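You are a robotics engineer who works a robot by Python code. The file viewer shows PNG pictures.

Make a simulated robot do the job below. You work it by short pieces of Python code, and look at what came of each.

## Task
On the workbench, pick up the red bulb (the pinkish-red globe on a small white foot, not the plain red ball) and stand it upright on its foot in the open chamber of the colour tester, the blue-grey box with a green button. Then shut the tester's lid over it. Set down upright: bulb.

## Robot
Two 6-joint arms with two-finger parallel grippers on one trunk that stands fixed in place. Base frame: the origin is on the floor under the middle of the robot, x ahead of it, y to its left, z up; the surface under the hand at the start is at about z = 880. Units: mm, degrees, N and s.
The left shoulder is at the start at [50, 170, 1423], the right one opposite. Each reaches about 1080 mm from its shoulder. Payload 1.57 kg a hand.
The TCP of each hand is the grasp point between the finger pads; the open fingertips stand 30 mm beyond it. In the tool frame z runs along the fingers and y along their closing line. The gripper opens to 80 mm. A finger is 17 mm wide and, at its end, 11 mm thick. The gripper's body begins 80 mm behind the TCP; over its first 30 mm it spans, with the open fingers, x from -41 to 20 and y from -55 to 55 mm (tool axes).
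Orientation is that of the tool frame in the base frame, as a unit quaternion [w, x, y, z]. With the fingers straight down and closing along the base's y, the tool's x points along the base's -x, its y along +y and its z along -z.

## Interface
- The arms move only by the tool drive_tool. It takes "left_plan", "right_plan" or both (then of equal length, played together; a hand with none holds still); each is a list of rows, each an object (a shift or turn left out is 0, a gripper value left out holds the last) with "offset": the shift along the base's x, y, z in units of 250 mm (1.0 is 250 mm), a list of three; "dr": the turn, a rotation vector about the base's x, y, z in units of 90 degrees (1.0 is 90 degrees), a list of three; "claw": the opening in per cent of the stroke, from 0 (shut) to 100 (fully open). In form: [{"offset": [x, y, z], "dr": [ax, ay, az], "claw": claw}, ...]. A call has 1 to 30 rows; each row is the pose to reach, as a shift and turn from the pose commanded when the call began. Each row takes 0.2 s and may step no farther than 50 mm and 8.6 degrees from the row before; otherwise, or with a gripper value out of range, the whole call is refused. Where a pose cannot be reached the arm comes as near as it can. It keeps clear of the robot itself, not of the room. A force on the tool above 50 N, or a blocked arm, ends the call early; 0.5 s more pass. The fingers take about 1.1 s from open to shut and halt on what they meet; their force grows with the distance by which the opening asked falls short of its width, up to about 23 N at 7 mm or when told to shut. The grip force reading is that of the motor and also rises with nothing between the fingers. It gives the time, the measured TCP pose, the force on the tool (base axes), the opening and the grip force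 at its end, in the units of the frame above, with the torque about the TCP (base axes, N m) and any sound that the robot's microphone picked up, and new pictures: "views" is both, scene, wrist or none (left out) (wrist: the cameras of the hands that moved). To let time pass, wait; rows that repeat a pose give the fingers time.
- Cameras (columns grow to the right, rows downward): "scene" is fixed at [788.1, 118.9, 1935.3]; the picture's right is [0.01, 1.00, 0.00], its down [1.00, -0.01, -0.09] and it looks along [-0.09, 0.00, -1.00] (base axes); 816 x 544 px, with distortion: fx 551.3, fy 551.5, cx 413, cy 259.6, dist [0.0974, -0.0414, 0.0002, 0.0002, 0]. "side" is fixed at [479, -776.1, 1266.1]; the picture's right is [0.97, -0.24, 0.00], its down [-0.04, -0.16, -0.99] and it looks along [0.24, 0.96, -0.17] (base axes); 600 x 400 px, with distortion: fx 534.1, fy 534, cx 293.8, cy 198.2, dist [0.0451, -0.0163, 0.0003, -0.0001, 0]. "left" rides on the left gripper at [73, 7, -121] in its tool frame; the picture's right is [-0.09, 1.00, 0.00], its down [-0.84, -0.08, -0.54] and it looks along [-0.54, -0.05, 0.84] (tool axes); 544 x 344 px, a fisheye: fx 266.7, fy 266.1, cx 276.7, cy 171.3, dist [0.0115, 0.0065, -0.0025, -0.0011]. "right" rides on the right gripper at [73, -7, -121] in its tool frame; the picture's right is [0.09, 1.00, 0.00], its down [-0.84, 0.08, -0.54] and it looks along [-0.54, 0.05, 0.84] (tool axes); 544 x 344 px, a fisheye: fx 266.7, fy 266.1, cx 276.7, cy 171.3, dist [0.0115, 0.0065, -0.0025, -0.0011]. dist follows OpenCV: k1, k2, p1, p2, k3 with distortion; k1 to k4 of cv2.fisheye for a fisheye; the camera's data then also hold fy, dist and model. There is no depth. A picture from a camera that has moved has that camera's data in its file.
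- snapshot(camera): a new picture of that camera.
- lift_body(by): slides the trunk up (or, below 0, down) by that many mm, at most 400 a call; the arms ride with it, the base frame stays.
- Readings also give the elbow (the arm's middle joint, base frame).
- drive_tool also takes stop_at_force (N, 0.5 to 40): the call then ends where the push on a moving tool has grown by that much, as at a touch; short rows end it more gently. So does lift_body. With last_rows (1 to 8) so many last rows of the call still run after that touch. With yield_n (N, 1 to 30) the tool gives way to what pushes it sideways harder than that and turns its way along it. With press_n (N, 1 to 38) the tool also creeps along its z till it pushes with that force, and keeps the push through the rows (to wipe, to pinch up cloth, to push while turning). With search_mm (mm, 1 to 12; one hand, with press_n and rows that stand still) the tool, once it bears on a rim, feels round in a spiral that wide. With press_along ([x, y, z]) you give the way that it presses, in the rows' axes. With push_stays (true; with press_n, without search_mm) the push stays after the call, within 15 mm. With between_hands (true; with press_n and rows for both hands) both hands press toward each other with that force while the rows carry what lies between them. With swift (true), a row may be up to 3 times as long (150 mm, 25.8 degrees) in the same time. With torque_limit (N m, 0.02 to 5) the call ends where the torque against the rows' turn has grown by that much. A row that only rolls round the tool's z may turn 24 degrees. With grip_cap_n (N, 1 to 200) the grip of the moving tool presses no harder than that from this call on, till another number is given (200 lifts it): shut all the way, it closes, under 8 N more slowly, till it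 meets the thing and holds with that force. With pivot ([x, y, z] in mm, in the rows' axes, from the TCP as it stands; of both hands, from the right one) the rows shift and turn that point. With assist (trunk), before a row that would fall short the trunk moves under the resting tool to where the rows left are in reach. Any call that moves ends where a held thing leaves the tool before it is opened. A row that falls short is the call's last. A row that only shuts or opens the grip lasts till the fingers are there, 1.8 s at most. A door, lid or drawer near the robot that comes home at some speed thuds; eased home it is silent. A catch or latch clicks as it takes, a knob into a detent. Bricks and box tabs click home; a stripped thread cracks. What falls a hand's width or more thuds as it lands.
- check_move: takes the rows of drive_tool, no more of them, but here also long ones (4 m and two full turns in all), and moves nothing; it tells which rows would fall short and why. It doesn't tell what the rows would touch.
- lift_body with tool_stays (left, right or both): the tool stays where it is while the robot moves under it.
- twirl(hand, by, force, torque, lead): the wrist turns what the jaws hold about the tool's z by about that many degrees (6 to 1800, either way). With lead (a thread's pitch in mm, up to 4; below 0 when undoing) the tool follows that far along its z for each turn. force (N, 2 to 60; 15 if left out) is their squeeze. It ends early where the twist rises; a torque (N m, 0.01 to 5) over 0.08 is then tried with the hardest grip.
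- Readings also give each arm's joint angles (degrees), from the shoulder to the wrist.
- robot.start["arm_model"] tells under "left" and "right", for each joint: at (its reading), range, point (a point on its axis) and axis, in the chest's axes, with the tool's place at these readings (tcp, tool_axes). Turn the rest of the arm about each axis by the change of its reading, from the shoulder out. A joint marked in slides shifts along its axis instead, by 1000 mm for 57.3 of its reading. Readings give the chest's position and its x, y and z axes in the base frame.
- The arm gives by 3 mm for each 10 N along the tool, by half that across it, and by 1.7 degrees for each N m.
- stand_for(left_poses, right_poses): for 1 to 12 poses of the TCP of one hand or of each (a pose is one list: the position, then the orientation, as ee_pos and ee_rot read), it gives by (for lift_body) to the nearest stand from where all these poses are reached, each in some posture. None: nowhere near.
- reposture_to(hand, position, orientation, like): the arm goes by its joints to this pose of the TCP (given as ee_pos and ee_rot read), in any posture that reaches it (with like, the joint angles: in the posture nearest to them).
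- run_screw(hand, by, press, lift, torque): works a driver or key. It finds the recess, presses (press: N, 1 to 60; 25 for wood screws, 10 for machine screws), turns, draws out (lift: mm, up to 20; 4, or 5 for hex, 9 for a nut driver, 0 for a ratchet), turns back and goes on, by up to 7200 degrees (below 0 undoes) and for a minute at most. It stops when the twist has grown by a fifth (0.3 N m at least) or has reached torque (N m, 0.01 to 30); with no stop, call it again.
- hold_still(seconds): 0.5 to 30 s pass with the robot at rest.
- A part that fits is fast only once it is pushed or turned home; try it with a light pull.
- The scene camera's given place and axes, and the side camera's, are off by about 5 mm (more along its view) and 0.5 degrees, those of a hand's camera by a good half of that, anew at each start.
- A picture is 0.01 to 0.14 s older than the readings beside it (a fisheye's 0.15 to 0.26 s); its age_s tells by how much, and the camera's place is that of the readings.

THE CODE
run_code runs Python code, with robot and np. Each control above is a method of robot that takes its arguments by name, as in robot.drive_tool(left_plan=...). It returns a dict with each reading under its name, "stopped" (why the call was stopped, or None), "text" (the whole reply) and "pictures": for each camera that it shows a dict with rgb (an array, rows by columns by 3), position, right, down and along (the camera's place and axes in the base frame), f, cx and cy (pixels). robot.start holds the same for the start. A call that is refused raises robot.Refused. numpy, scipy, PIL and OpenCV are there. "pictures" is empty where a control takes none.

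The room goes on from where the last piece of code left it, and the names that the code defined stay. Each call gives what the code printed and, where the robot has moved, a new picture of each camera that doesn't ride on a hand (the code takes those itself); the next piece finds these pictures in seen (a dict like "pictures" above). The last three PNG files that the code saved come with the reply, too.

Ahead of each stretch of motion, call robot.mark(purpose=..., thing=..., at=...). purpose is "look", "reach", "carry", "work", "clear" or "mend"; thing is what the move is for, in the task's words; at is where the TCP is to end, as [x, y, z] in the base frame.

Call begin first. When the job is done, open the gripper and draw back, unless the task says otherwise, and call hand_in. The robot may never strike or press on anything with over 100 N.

Request:
begin()

```text
The code runs in /workdir/runs/start0.
t: 0.0
left_ee_pos: [793.4, 170.1, 1200.9]
left_ee_rot: [0.0, 0.0, 1.0, 0.0]
left_ft_force: [-0.1, 0.3, 0.2]
left_moment: [-0.01, 0.02, 0.01]
left_gripper_width: 80.1
left_finger_force: 0.1
left_joint angles: [0.0, 0.0, 9.2, 10.4, 0.0, -90.0, 0.0]
left_elbow: [692.0, 168.1, 1422.9]
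right_ee_pos: [721.0, -217.6, 1201.6]
right_ee_rot: [0.0, 0.001, 1.0, -0.001]
right_ft_force: [0.4, 0.6, -0.1]
right_moment: [0.0, 0.0, -0.02]
right_gripper_width: 79.9
right_finger_force: 0.0
right_joint angles: [4.0, 0.0, 6.7, 9.0, 0.0, -90.0, -4.0]
right_elbow: [621.4, -210.7, 1422.5]
trunk travel left (down, up): [-928.0, 42.0]
chest position: [0.6, -0.4, 1422.5]
chest axes: [[1.0, 0.0, -0.0008], [0.0, 1.0, 0.0001], [0.0008, -0.0001, 1.0]]
at 0 s; pictures: scene, side
```

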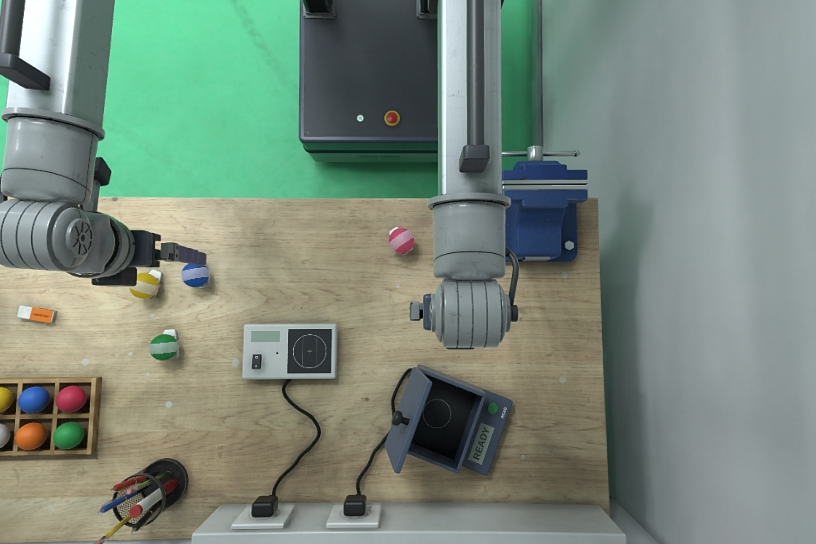

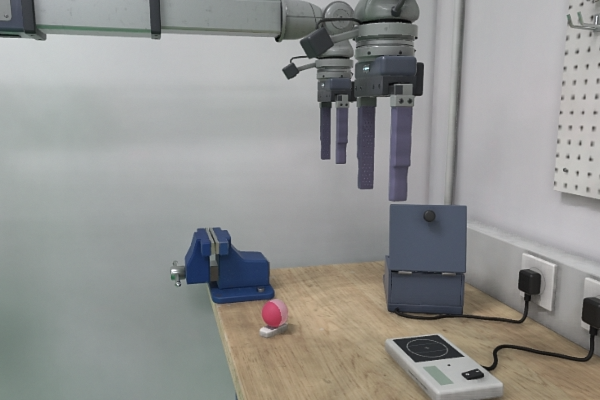

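```python
import numpy as np, cv2
from PIL import Image
print(robot.start.keys())
print({k:v for k,v in robot.start.items() if k not in ('pictures','text')})
P=robot.start['pictures']
for k,v in P.items(): print(k,{a:b for a,b in v.items() if a!='rgb'})
def crop(p,box,s,name):
    im=Image.fromarray(np.asarray(p['rgb']).astype('uint8')).crop(box)
    im=im.resize((im.width*s,im.height*s),Image.BICUBIC); im.save(name)
crop(P['scene'],(370,210,435,275),12,'a.png')
crop(P['scene'],(370,350,530,490),6,'b.png')
crop(P['side'],(240,190,480,350),5,'c.png')
```

```text
dict_keys(['stopped', 'text', 't', 'left_ee_pos', 'left_ee_rot', 'left_ft_force', 'left_moment', 'left_gripper_width', 'left_finger_force', 'left_joint angles', 'left_elbow', 'right_ee_pos', 'right_ee_rot', 'right_ft_force', 'right_moment', 'right_gripper_width', 'right_finger_force', 'right_joint angles', 'right_elbow', 'trunk travel left (down, up)', 'chest position', 'chest axes', 'pictures', 'arm_model'])
{'stopped': None, 't': 0.0, 'left_ee_pos': [793.4, 170.1, 1200.9], 'left_ee_rot': [0.0, 0.0, 1.0, 0.0], 'left_ft_force': [-0.1, 0.3, 0.2], 'left_moment': [-0.01, 0.02, 0.01], 'left_gripper_width': 80.1, 'left_finger_force': 0.1, 'left_joint angles': [0.0, 0.0, 9.2, 10.4, 0.0, -90.0, 0.0], 'left_elbow': [692.0, 168.1, 1422.9], 'right_ee_pos': [721.0, -217.6, 1201.6], 'right_ee_rot': [0.0, 0.001, 1.0, -0.001], 'right_ft_force': [0.4, 0.6, -0.1], 'right_moment': [0.0, 0.0, -0.02], 'right_gripper_width': 79.9, 'right_finger_force': 0.0, 'right_joint angles': [4.0, 0.0, 6.7, 9.0, 0.0, -90.0, -4.0], 'right_elbow': [621.4, -210.7, 1422.5], 'trunk travel left (down, up)': [-928.0, 42.0], 'chest position': [0.6, -0.4, 1422.5], 'chest axes': [[1.0, 0.0, -0.0008], [0.0, 1.0, 0.0001], [0.0008, -0.0001, 1.0]], 'arm_model':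 {'left': {'at': [-0.01, 0.0, 9.23, 10.4, -0.02, -89.99, 0.02], 'range': [[-107.0, 107.0], [0.0, 0.0], [0.0, 14.0], [0.0, 14.0], [-164.0, 164.0], [-115.0, 115.0], [-172.0, 172.0]], 'point': [[48.9, 170.1, -109.3], [48.8, 170.1, 0.7], [489.8, 170.1, 1.1], [691.3, 170.0, 1.2], [691.3, 170.0, 1.2], [791.3, 170.0, 1.3], [791.4, 170.0, -63.7]], 'axis': [[-0.0008, 0.0001, 1.0], [0.0, 0.0, 0.0], [1.0, -0.0001, 0.0008], [1.0, -0.0001, 0.0008], [-1.0, 0.0001, -0.0008], [-0.0001, -1.0, -0.0003], [-0.001, -0.0003, 1.0]], 'slides': [False, False, True, True, False, False, False], 'tcp': [791.6, 170.1, -218.7], 'tool_axes': [[-1.0, -0.0003, -0.001], [-0.0003, 1.0, 0.0003], [0.001, 0.0003, -1.0]]}, 'right': {'at': [3.95, 0.0, 6.67, 8.97, 0.0, -90.0, -3.95], 'range': [[-107.0, 107.0], [0.0, 0.0], [0.0, 14.0], [0.0, 14.0], [-164.0, 164.0], [-115.0, 115.0], [-172.0, 172.0]], 'point': [[48.9, -169.9, -109.3], [48.8, -169.9, 0.7], [444.3, -197.2, 1.1], [620.5, -209.4, 1.2], [620.5, -209.4, 1.2], [720.2, -216.3, 1.3], [720.3, -216.3, -63.7]], 'axis': [[0.0008, -0.0001, -1.0], [0.0, 0.0, 0.0], [0.9976, -0.0689, 0.0008], [0.9976, -0.0689, 0.0008], [0.9976, -0.0689, 0.0008], [-0.0689, -0.9976, 0.0001], [0.0008, -0.0001, -1.0]], 'slides': [False, False, True, True, False, False, False], 'tcp': [720.4, -216.3, -218.7], 'tool_axes': [[-1.0, 0.0, -0.0008], [0.0, 1.0, -0.0001], [0.0008, -0.0001, -1.0]]}}}
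scene {'position': array([ 788.1,  118.9, 1935.3]), 'right': array([0.0087, 1.    , 0.    ]), 'down': array([ 0.9962, -0.0087, -0.0872]), 'along': array([-8.720e-02,  8.000e-04, -9.962e-01]), 'f': 551.3, 'cx': 413.0, 'cy': 259.6, 'fy': 551.5, 'dist': array([ 0.0974, -0.0414,  0.0002,  0.0002,  0.    ]), 'model': 'radial', 'age_s': 0.065}
right {'position': array([ 649.2, -223.9, 1322. ]), 'right': array([-9.140e-02,  9.959e-01,  5.000e-04]), 'down': array([0.8371, 0.0766, 0.5418]), 'along': array([ 0.5395,  0.0499, -0.8405]), 'f': 266.7, 'cx': 276.7, 'cy': 171.3, 'fy': 266.1, 'dist': array([ 0.0115,  0.0065, -0.0025, -0.0011]), 'model': 'fisheye', 'age_s': 0.184}
left {'position': array([ 720.7,  177.6, 1322. ]), 'right': array([9.200e-02, 9.958e-01, 6.000e-04]), 'down': array([ 0.8373, -0.0777,  0.5412]), 'along': array([ 0.539 , -0.0494, -0.8408]), 'f': 266.7, 'cx': 276.7, 'cy': 171.3, 'fy': 266.1, 'dist': array([ 0.0115,  0.0065, -0.0025, -0.0011]), 'model': 'fisheye', 'age_s': 0.241}
side {'position': array([ 479. , -776.1, 1266.1]), 'right': array([ 0.9701, -0.2429,  0.    ]), 'down': array([-0.0409, -0.1632, -0.9858]), 'along': array([ 0.2394,  0.9562, -0.1682]), 'f': 534.1, 'cx': 293.8, 'cy': 198.2, 'fy': 534.0, 'dist': array([ 0.0451, -0.0163,  0.0003, -0.0001,  0.    ]), 'model': 'radial', 'age_s': 0.102}
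at 0 s; pictures: a.png, b.png, c.png
```

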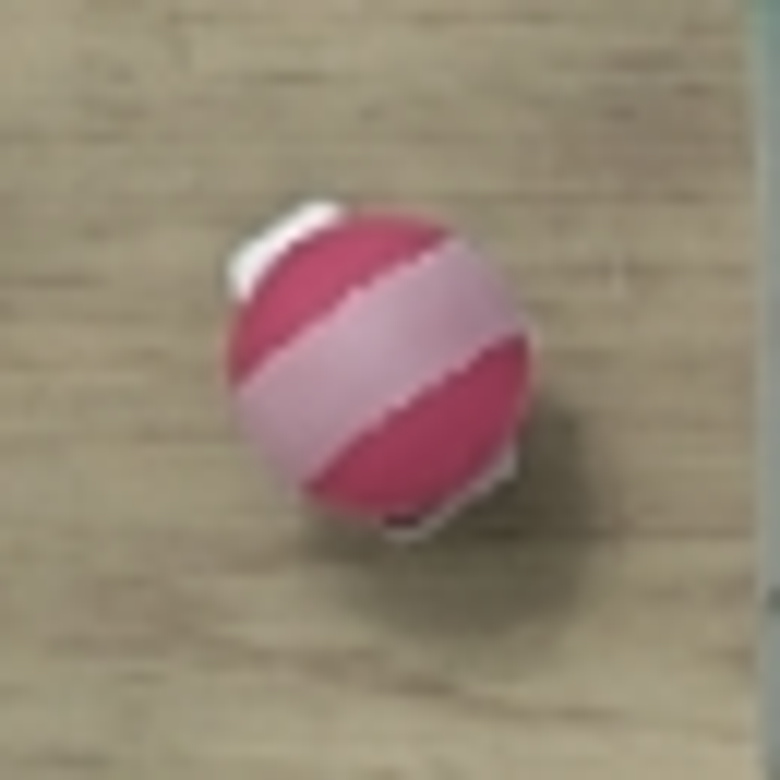

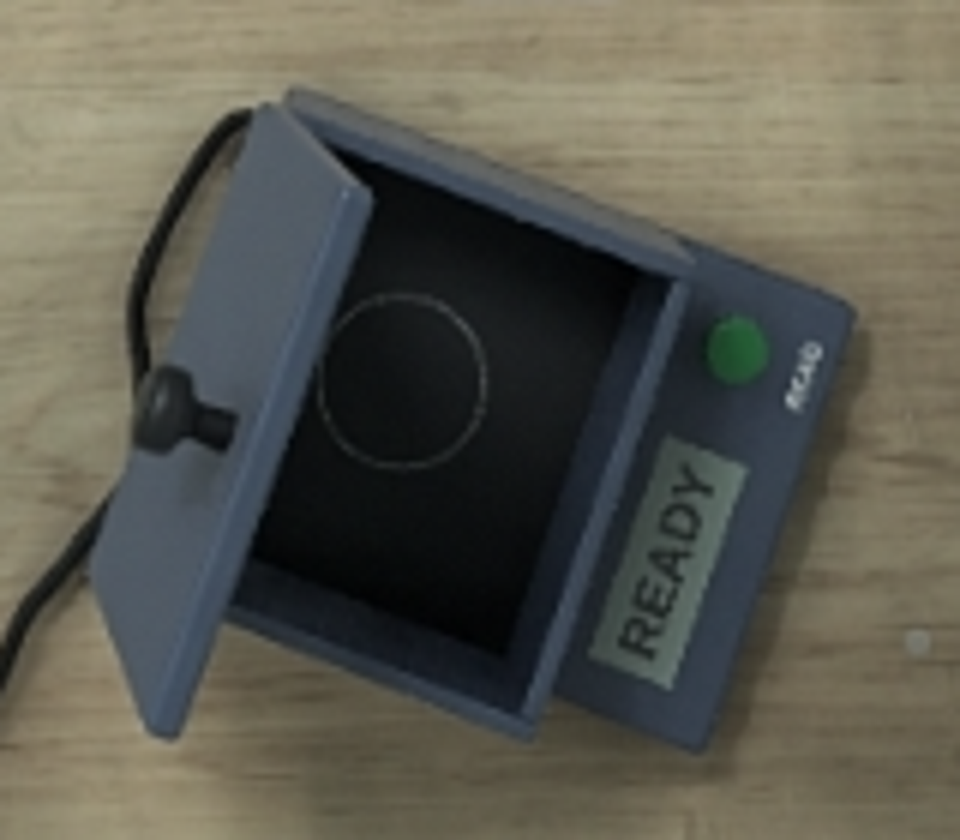

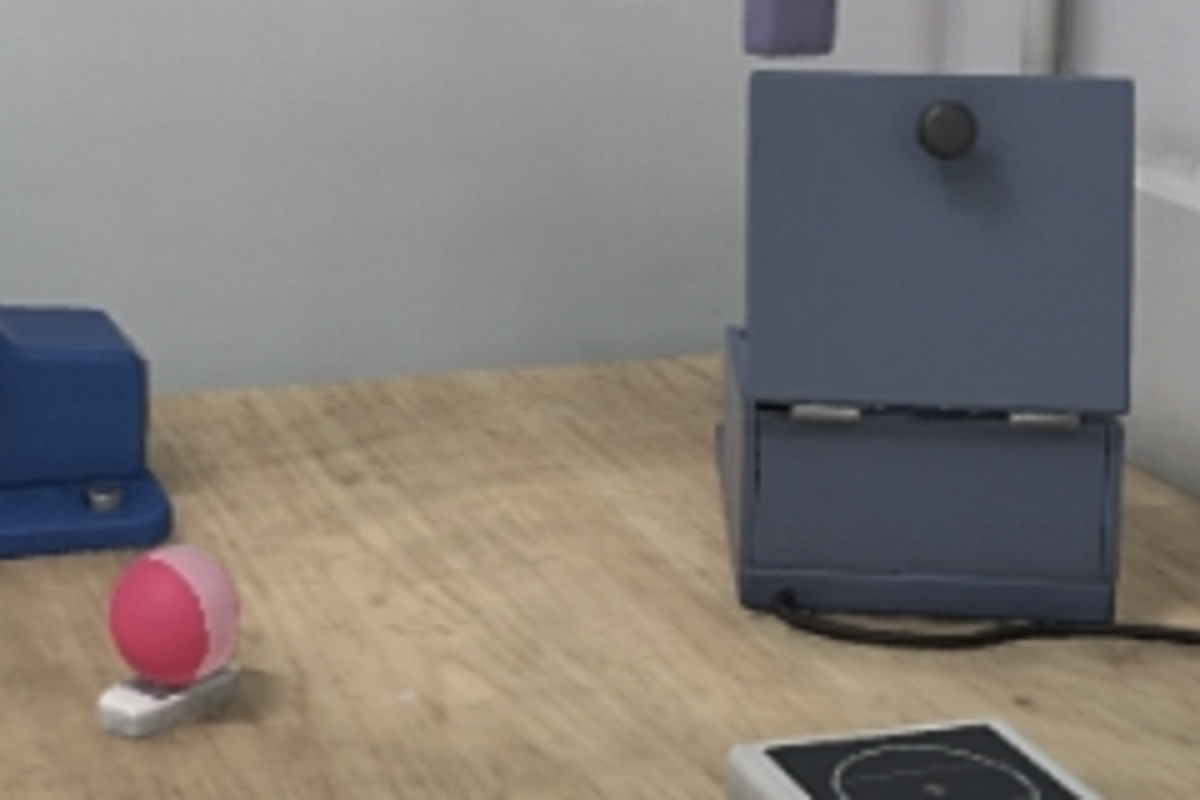

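```python
def full(p,s,name):
    im=Image.fromarray(np.asarray(p['rgb']).astype('uint8'))
    im=im.resize((im.width*s,im.height*s),Image.BICUBIC); im.save(name)
full(P['left'],3,'a.png'); full(P['right'],3,'b.png'); full(P['scene'],2,'c.png')
```

```text
at 0 s; pictures: a.png, b.png, c.png
```

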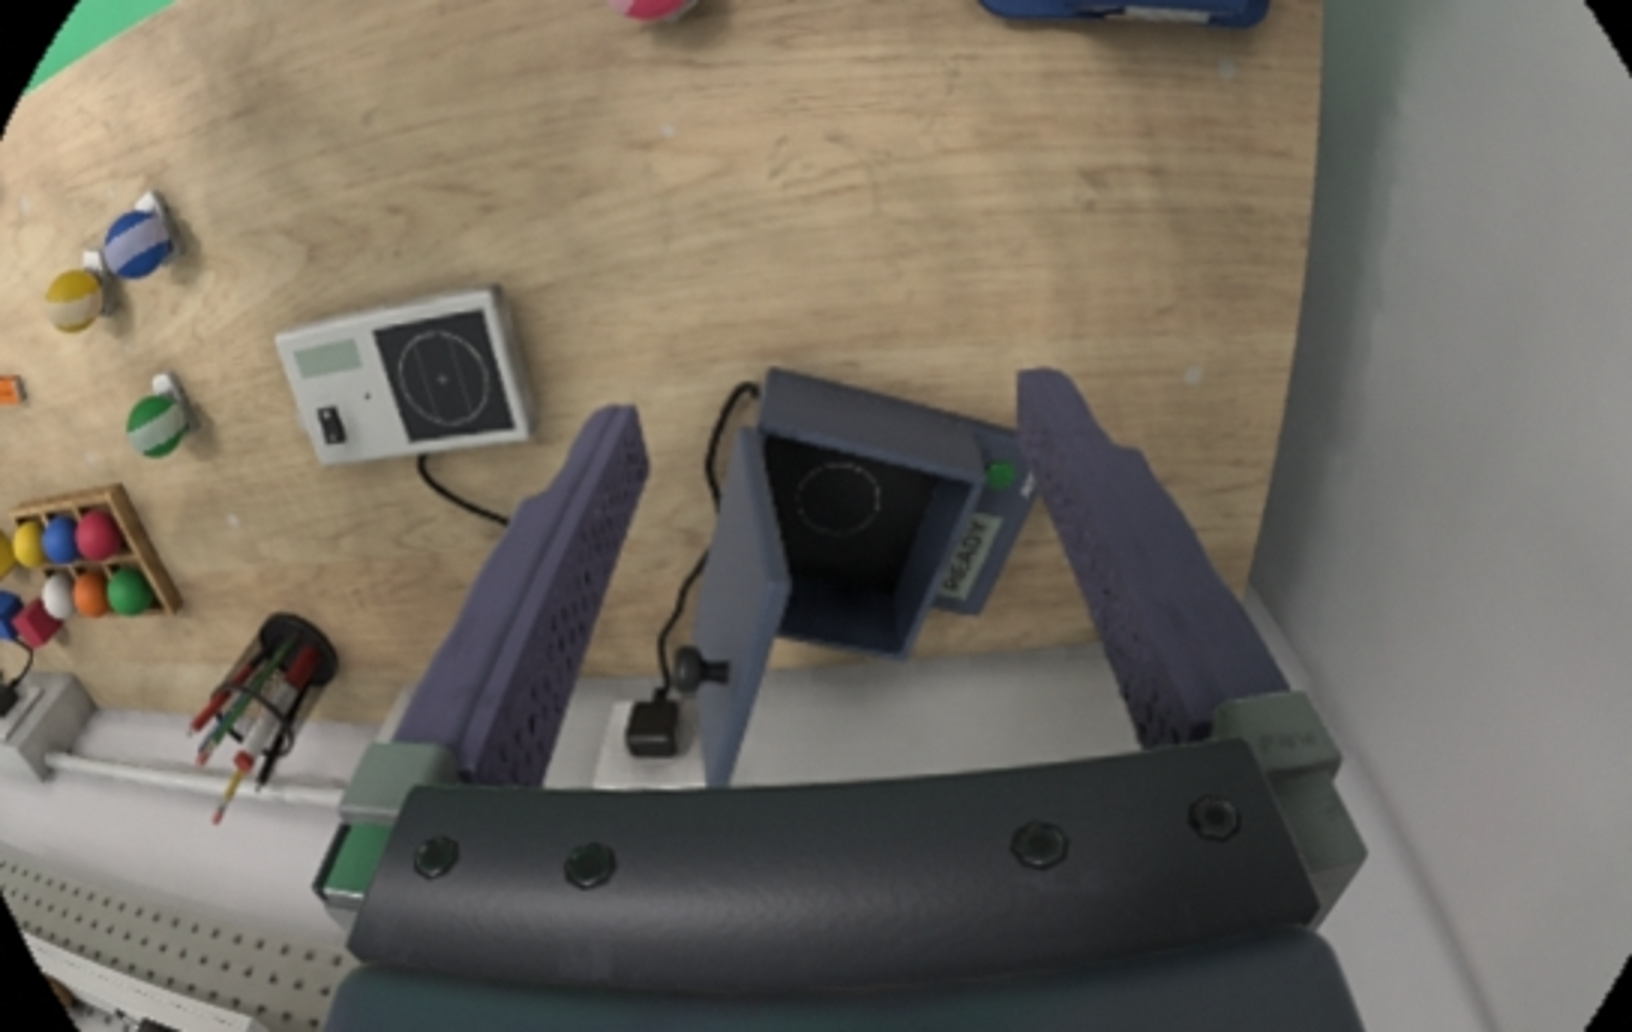

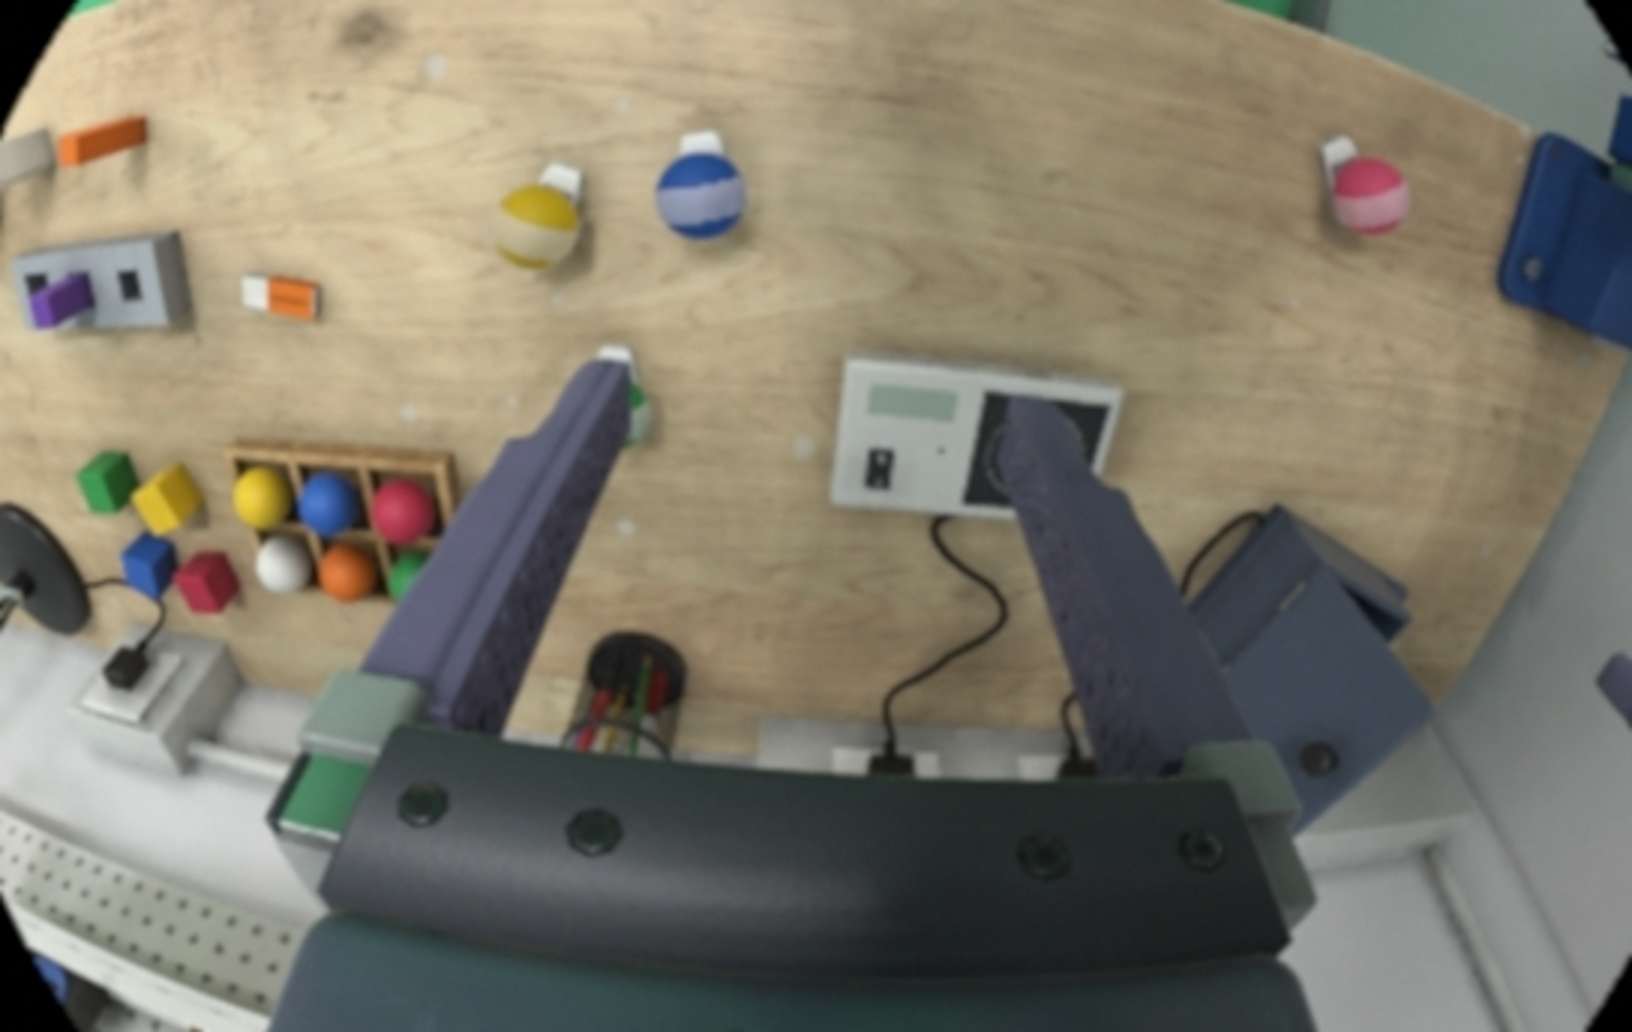

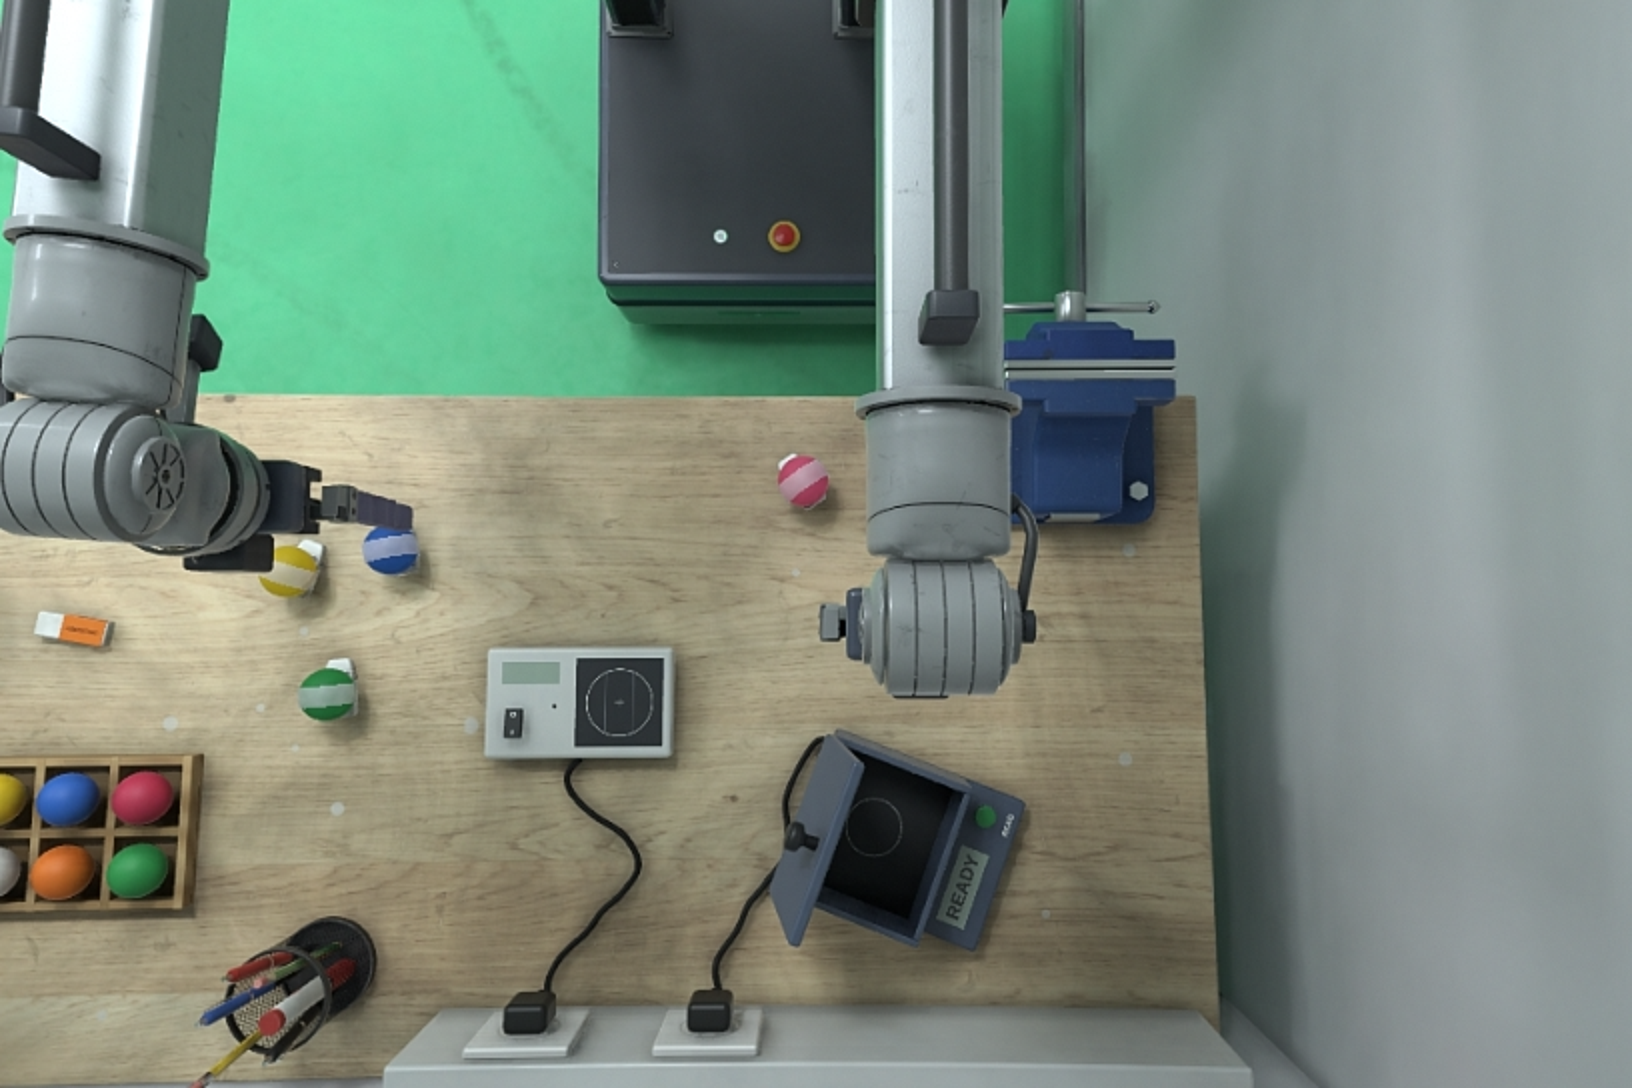

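```python
def Kmat(p): return np.array([[p['f'],0,p['cx']],[0,p.get('fy',p['f']),p['cy']],[0,0,1.]])
def Rm(p):
    R=np.array([p['right'],p['down'],p['along']],float)
    u,s,vt=np.linalg.svd(R); return u@vt
def ray(p,uv):
    pt=np.array(uv,float).reshape(1,1,2)
    if p['model']=='fisheye': n=cv2.fisheye.undistortPoints(pt,Kmat(p),np.array(p['dist'],float))
    else: n=cv2.undistortPoints(pt,Kmat(p),np.array(p['dist'],float))
    d=Rm(p).T@np.array([n[0,0,0],n[0,0,1],1.]); return np.array(p['position'],float),d/np.linalg.norm(d)
def proj(p,X):
    X=np.atleast_2d(np.array(X,float)); c=(X-np.array(p['position']))@Rm(p).T
    if p['model']=='fisheye':
        r=np.hypot(c[:,0],c[:,1]); th=np.arctan2(r,c[:,2]); k=p['dist']
        td=th*(1+k[0]*th**2+k[1]*th**4+k[2]*th**6+k[3]*th**8)
        return np.stack([p['f']*td*c[:,0]/r+p['cx'],p['fy']*td*c[:,1]/r+p['cy']],1)
    o,_=cv2.projectPoints(c.reshape(-1,1,3),np.zeros(3),np.zeros(3),Kmat(p),np.array(p['dist'],float)); return o.reshape(-1,2)
def onz(p,uv,z):
    o,d=ray(p,uv); return o+d*(z-o[2])/d[2]
def tri(obs):
    A=np.zeros((3,3));b=np.zeros(3)
    rs=[ray(p,uv) for p,uv in obs]
    for o,d in rs:
        M=np.eye(3)-np.outer(d,d);A+=M;b+=M@o
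    X=np.linalg.solve(A,b)
    return X.round(1),[round(float(np.linalg.norm(np.cross(X-o,d))),1) for o,d in rs]
def cp(box,s,x,y): return (box[0]+(x+0.5)/s-0.5,box[1]+(y+0.5)/s-0.5)
S,D,L,Rr=P['scene'],P['side'],P['left'],P['right']
A_=(370,210);B_=(370,350);C_=(240,190);Z=(0,0)
print('bulb',tri([(S,cp(A_,12,381,367)),(D,cp(C_,5,175,616)),(Rr,cp(Z,3,1371,196))]))
print('bulb',tri([(S,cp(A_,12,381,367)),(D,cp(C_,5,175,616))]))
print('knob',tri([(S,cp(B_,6,160,408)),(D,cp(C_,5,947,130)),(L,cp(Z,3,686,668)),(Rr,cp(Z,3,1318,760))]))
print('ring',tri([(S,cp(B_,6,402,381)),(L,cp(Z,3,838,498))]))
print('button',tri([(S,cp(B_,6,737,350)),(L,cp(Z,3,1000,474))]))
print('lid top near',tri([(S,cp(B_,6,360,188)),(D,cp(C_,5,752,72)),(L,cp(Z,3,780,583)),(Rr,cp(Z,3,1430,712))]))
print('lid top far',tri([(S,cp(B_,6,165,738)),(D,cp(C_,5,1132,80))]))
print('rim front near',tri([(S,cp(B_,6,692,275)),(D,cp(C_,5,728,328)),(L,cp(Z,3,982,478))]))
print('rim front far',tri([(S,cp(B_,6,532,741)),(L,cp(Z,3,905,658))]))
print('base back near',tri([(S,cp(B_,6,292,88)),(D,cp(C_,5,741,606)),(L,cp(Z,3,770,368)),(Rr,cp(Z,3,1279,506))]))
print('scale ctr',tri([(S,cp(Z,2,619,702)),(L,cp(Z,3,443,378)),(D,cp(C_,5,935,789))]))
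crop(L,(215,110,360,270),7,'a.png'); crop(D,(375,195,480,325),8,'b.png'); crop(D,(250,290,300,345),16,'c.png')
```

```text
bulb (array([663.1,  96.8, 908.8]), [2.2, 1.3, 2.9])
bulb (array([662.3,  97.9, 909.8]), [0.8, 0.8])
knob (array([ 954. ,   91.5, 1069.8]), [0.3, 3.5, 1.9, 3.7])
ring (array([978.8, 159.3, 901. ]), [1.0, 1.0])
button (array([970.6, 260.8, 900.3]), [1.5, 1.5])
lid top near (array([ 899.8,  141.3, 1084.2]), [2.5, 4.2, 1.6, 6.1])
lid top far (array([1027.6,   94.1, 1085.8]), [1.7, 1.7])
rim front near (array([937.3, 240.9, 956.9]), [2.5, 3.8, 2.8])
rim front far (array([1068.3,  193. ,  953.3]), [0.6, 0.6])
base back near (array([894. , 126.5, 881. ]), [1.5, 3.2, 2.7, 1.8])
scale ctr (array([866.4, -73.1, 901.7]), [1.7, 2.7, 1.1])
at 0 s; pictures: a.png, b.png, c.png
```

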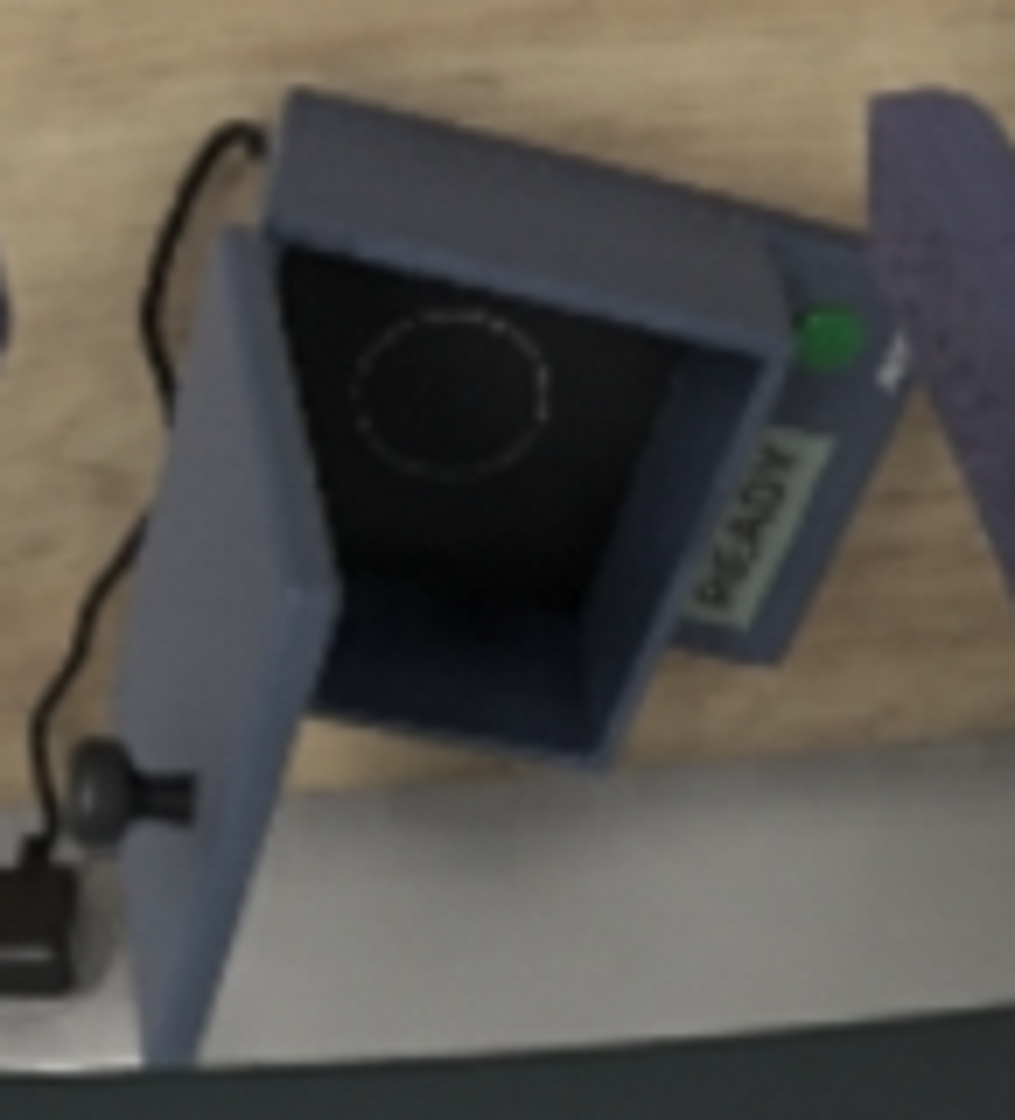

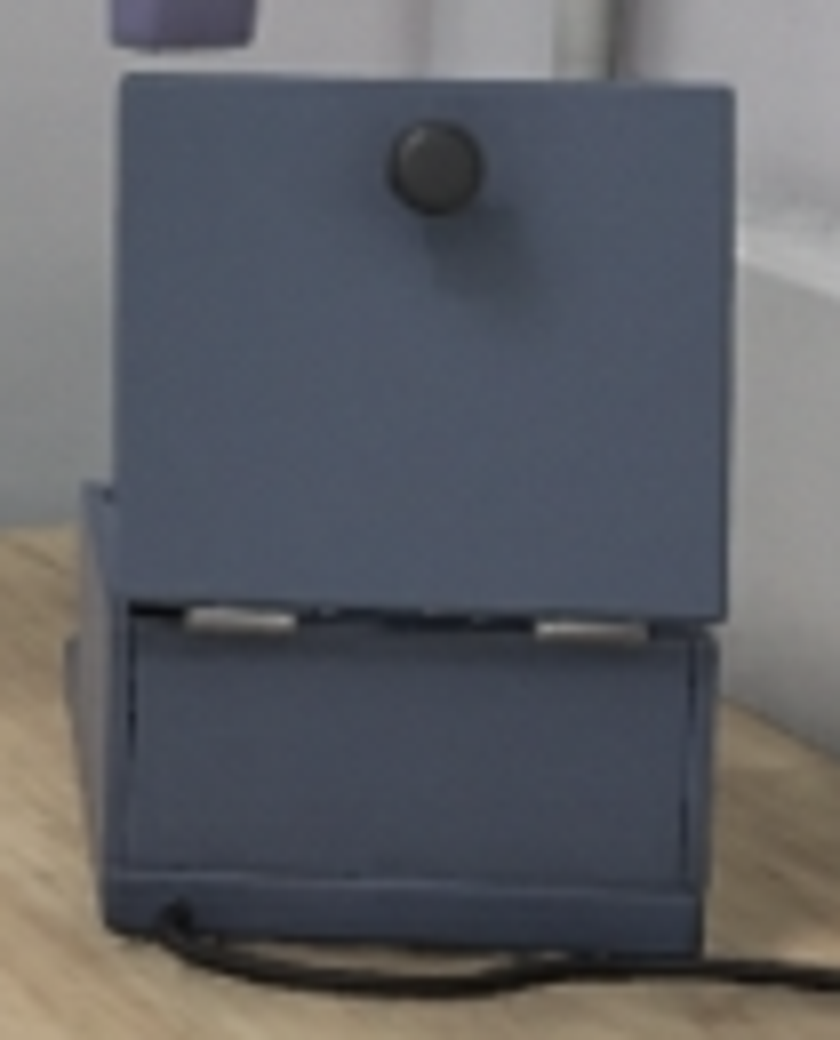

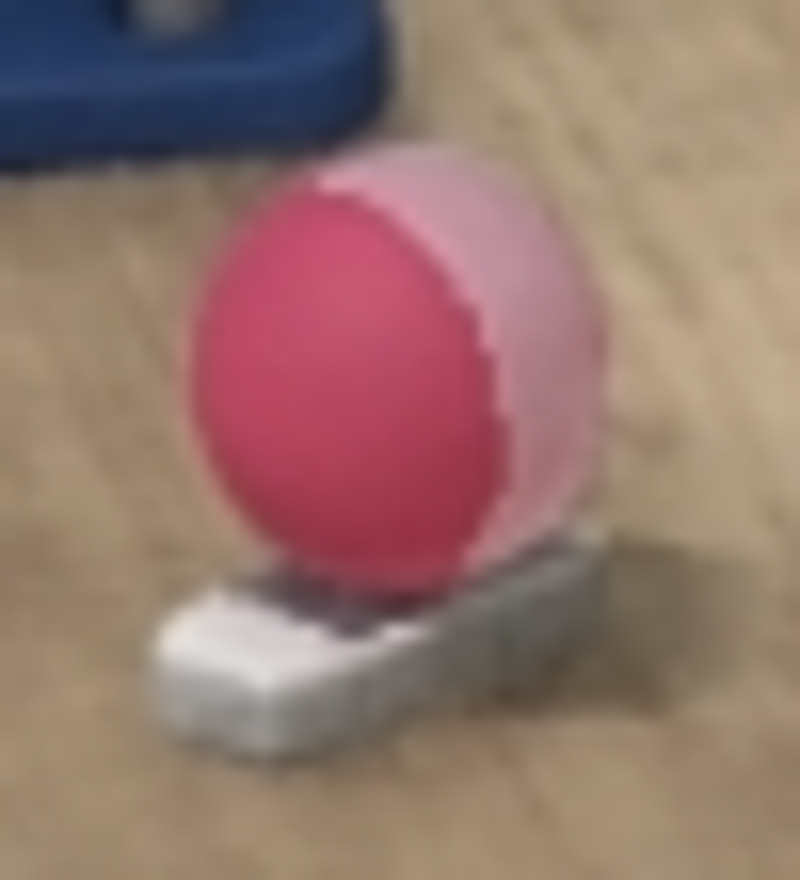

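```python
r=robot.check_move(left_plan=[{"offset":[-130/250,-73/250,-20/250]},{"offset":[-130/250,-73/250,-60/250]},{"offset":[-130/250,-73/250,-150/250]},{"offset":[-130/250,-73/250,-275/250]}])
print(r['text'])
r=robot.stand_for(left_poses=[[663,97,925,0,0,1,0],[979,159,945,0,0,1,0]])
print(r['text'] if isinstance(r,dict) else r)
r=robot.stand_for(left_poses=[[663,97,925,0,0,1,0]])
print(r['text'] if isinstance(r,dict) else r)
print('blue',tri([(S,cp(Z,2,390,551)),(L,cp(Z,3,138,243)),(Rr,cp(Z,3,701,196))]))
print('yellow',tri([(S,cp(Z,2,289,571)),(L,cp(Z,3,74,301)),(Rr,cp(Z,3,538,226))]))
print('green',tri([(S,cp(Z,2,327,694)),(L,cp(Z,3,156,426))]))
crop(D,(270,0,440,210),6,'a.png'); crop(S,(0,130,230,310),6,'b.png')
```

```text
left hand would fall short: row 1, 2, 3, 4 (row 1: the arm can't take that pose from this posture; short by 132.0 mm and 0.0 degrees; no clear posture reaches the last pose from here; with assist the robot looks for a place from which the rows are in reach)
by: None
by: None
blue (array([ 726.6, -282.8,  908.8]), [3.1, 3.4, 0.9])
yellow (array([ 745.1, -369.7,  913.8]), [4.0, 5.2, 1.6])
green (array([ 855.6, -329. ,  915.8]), [3.9, 3.9])
at 0 s; pictures: scene, side, a.png, b.png
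```

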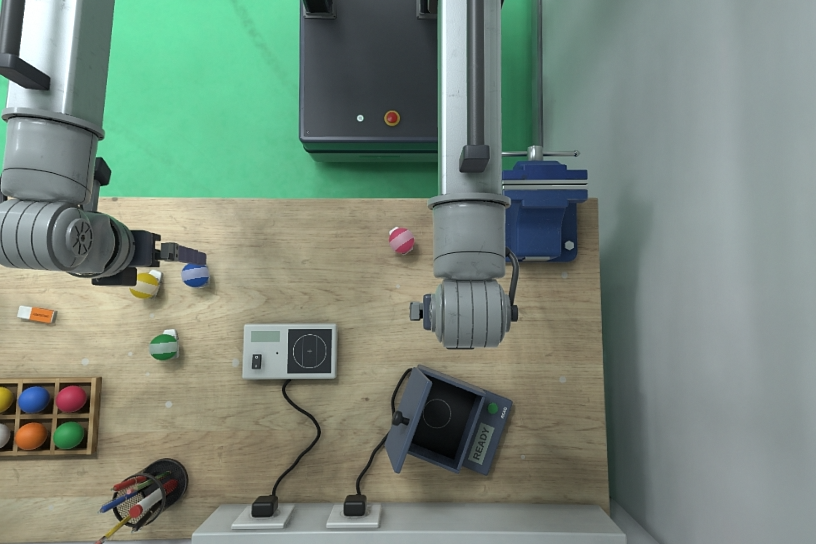

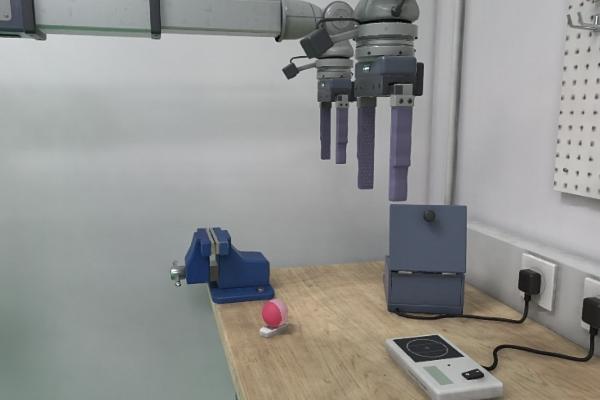

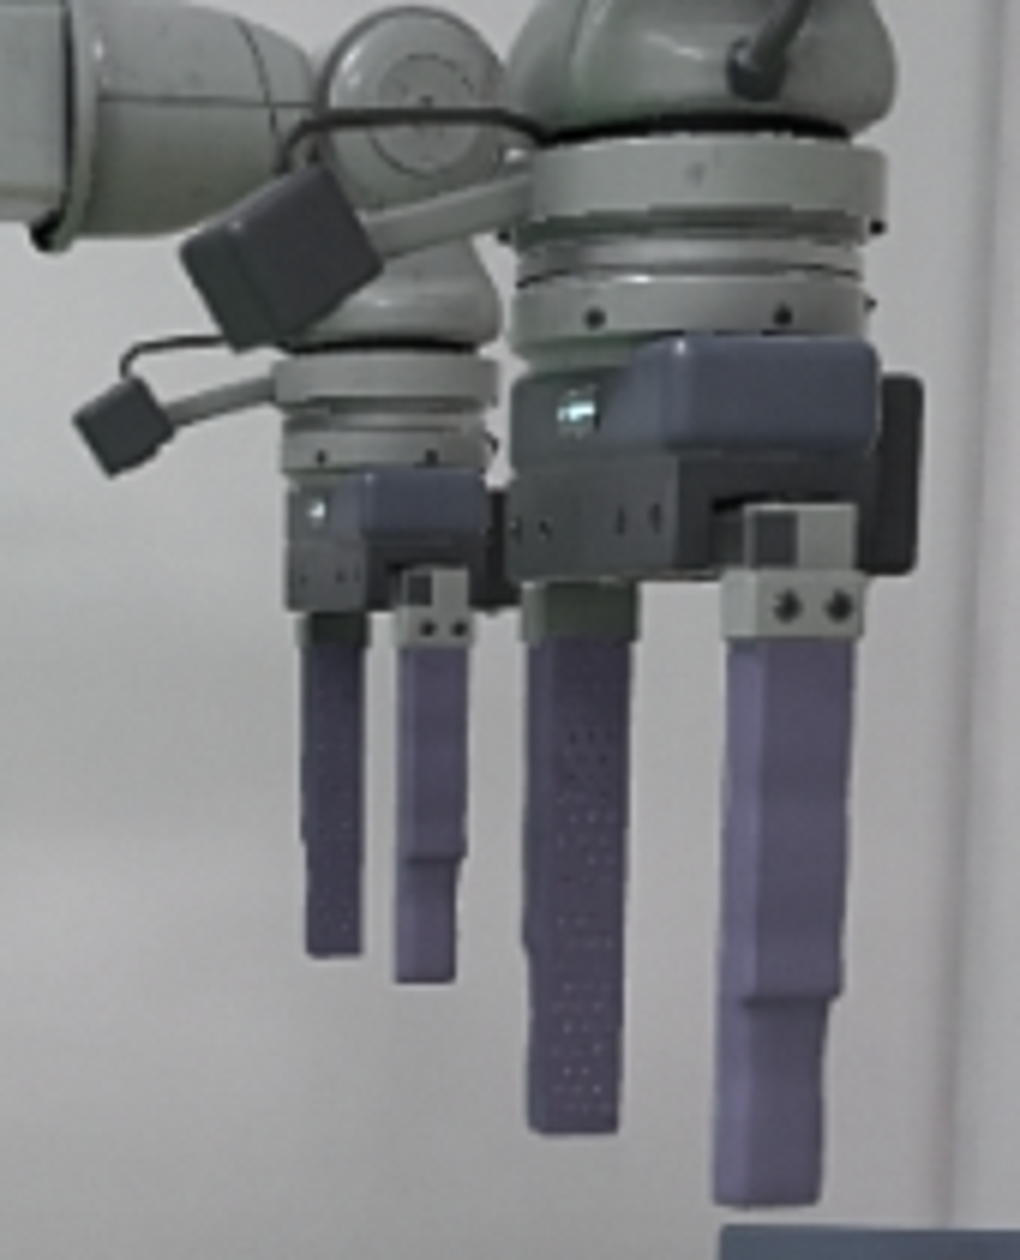

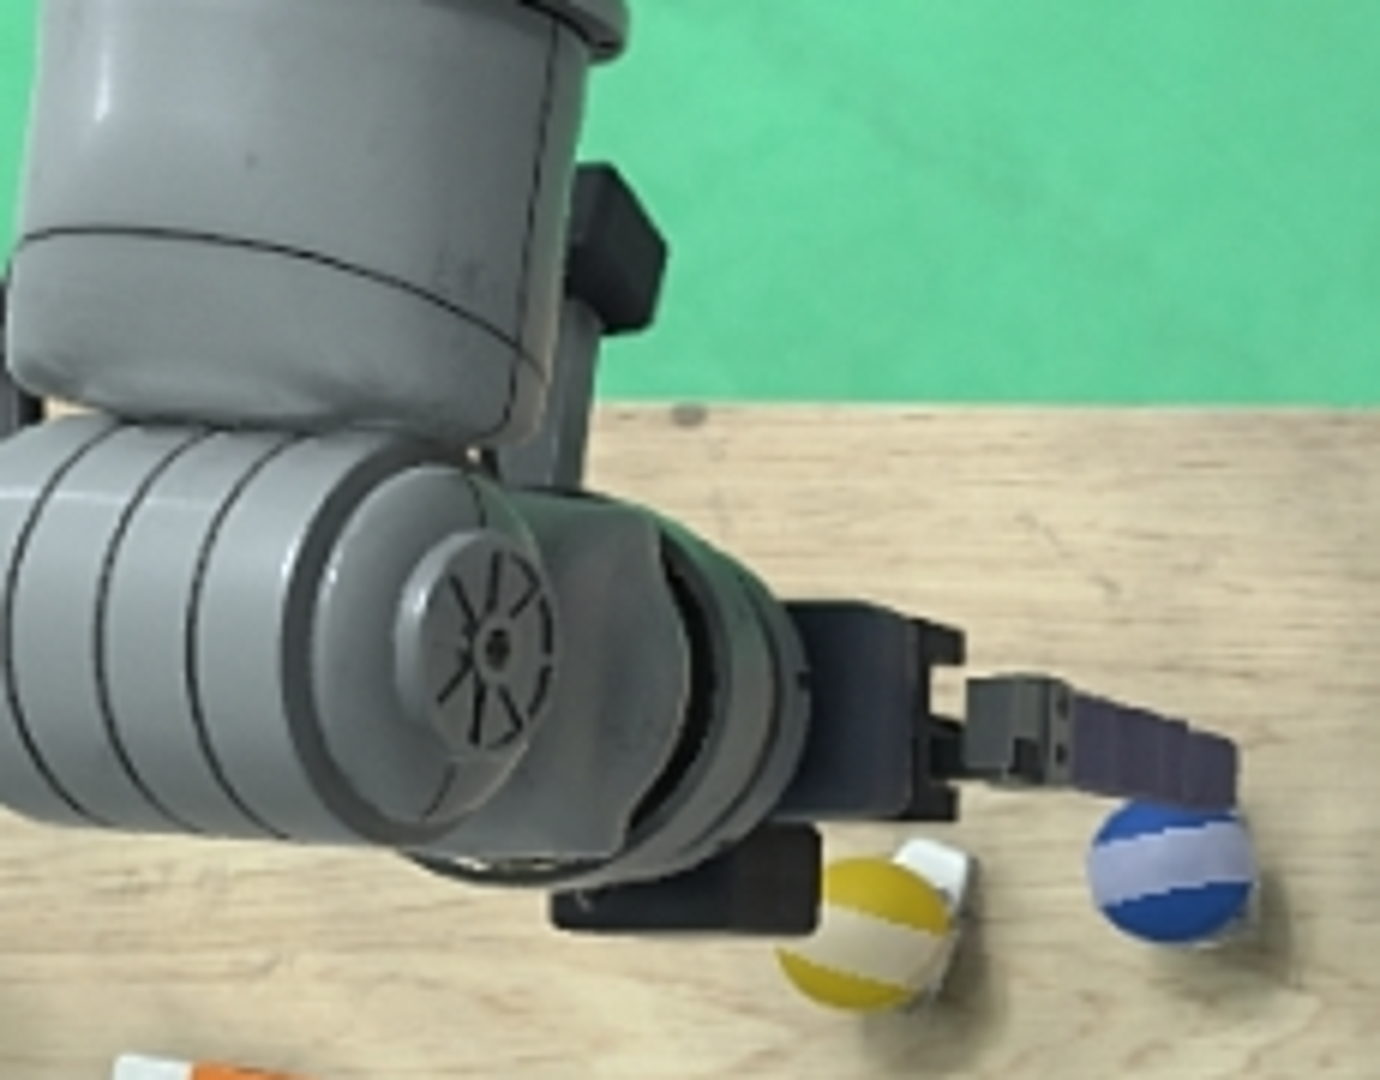

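```python
def chk(hand,rows):
    r=robot.check_move(**{hand+'_plan':[{"offset":list(np.array(o)/250),"dr":list(np.array(d)/90)} for o,d in rows]})
    print(rows,'->',r['text'])
chk('left',[([-130,-73,0],[0,0,0])])
chk('left',[([0,0,-5],[0,0,0])])
chk('left',[([0,0,-20],[0,0,0])])
chk('left',[([0,0,-200],[0,0,0])])
chk('left',[([0,0,20],[0,0,0])])
chk('left',[([186,-11,0],[0,0,0])])
chk('left',[([100,0,0],[0,0,0]),([140,0,0],[0,0,0]),([160,0,0],[0,0,0])])
chk('left',[([220*np.sin(np.radians(30)),0,220*(1-np.cos(np.radians(30)))],[0,-30,0])])
for z in (1200.9,1180,1100,1000,950,925):
    print(z,robot.stand_for(left_poses=[[663,97,z,0,0,1,0]])['text'])
print(robot.start['text'])
```

```text
[([-130, -73, 0], [0, 0, 0])] -> every row is in reach
[([0, 0, -5], [0, 0, 0])] -> left hand would fall short: row 1 (row 1: the arm can't take that pose from this posture; short by 5.0 mm and 0.0 degrees; no clear posture reaches the last pose from here; with assist the robot looks for a place from which the rows are in reach)
[([0, 0, -20], [0, 0, 0])] -> left hand would fall short: row 1 (row 1: the arm can't take that pose from this posture; short by 20.0 mm and 0.0 degrees; no clear posture reaches the last pose from here; with assist the robot looks for a place from which the rows are in reach)
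[([0, 0, -200], [0, 0, 0])] -> left hand would fall short: row 1 (row 1: the arm can't take that pose from this posture; short by 200.0 mm and 0.0 degrees; the last pose is in reach with the trunk moved by -200.0 mm; with assist the robot looks for a place from which the rows are in reach)
[([0, 0, 20], [0, 0, 0])] -> left hand would fall short: row 1 (row 1: the arm can't take that pose from this posture; short by 20.0 mm and 0.0 degrees; no clear posture reaches the last pose from here; with assist the robot looks for a place from which the rows are in reach)
[([186, -11, 0], [0, 0, 0])] -> left hand would fall short: row 1 (row 1: joint 2, 3 at its end (1 is at the shoulder); short by 56.0 mm and 0.0 degrees; no clear posture reaches the last pose from here; with assist the robot looks for a place from which the rows are in reach)
[([100, 0, 0], [0, 0, 0]), ([140, 0, 0], [0, 0, 0]), ([160, 0, 0], [0, 0, 0])] -> left hand would fall short: row 2, 3 (row 2: joint 2, 3 at its end (1 is at the shoulder); short by 10.0 mm and 0.0 degrees; no clear posture reaches the last pose from here; with assist the robot looks for a place from which the rows are in reach)
[([np.float64(109.99999999999999), 0, np.float64(29.474411167423483)], [0, -30, 0])] -> left hand would fall short: row 1 (row 1: the arm can't take that pose from this posture; short by 105.0 mm and 27.0 degrees; another posture of the arm reaches the last pose; with assist the robot looks for a place from which the rows are in reach)
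1200.9 by: None
1180 by: None
1100 by: None
1000 by: None
950 by: None
925 by: None
t: 0.0
left_ee_pos: [793.4, 170.1, 1200.9]
left_ee_rot: [0.0, 0.0, 1.0, 0.0]
left_ft_force: [-0.1, 0.3, 0.2]
left_moment: [-0.01, 0.02, 0.01]
left_gripper_width: 80.1
left_finger_force: 0.1
left_joint angles: [0.0, 0.0, 9.2, 10.4, 0.0, -90.0, 0.0]
left_elbow: [692.0, 168.1, 1422.9]
right_ee_pos: [721.0, -217.6, 1201.6]
right_ee_rot: [0.0, 0.001, 1.0, -0.001]
right_ft_force: [0.4, 0.6, -0.1]
right_moment: [0.0, 0.0, -0.02]
right_gripper_width: 79.9
right_finger_force: 0.0
right_joint angles: [4.0, 0.0, 6.7, 9.0, 0.0, -90.0, -4.0]
right_elbow: [621.4, -210.7, 1422.5]
trunk travel left (down, up): [-928.0, 42.0]
chest position: [0.6, -0.4, 1422.5]
chest axes: [[1.0, 0.0, -0.0008], [0.0, 1.0, 0.0001], [0.0008, -0.0001, 1.0]]
at 0 s; pictures: scene, side
```

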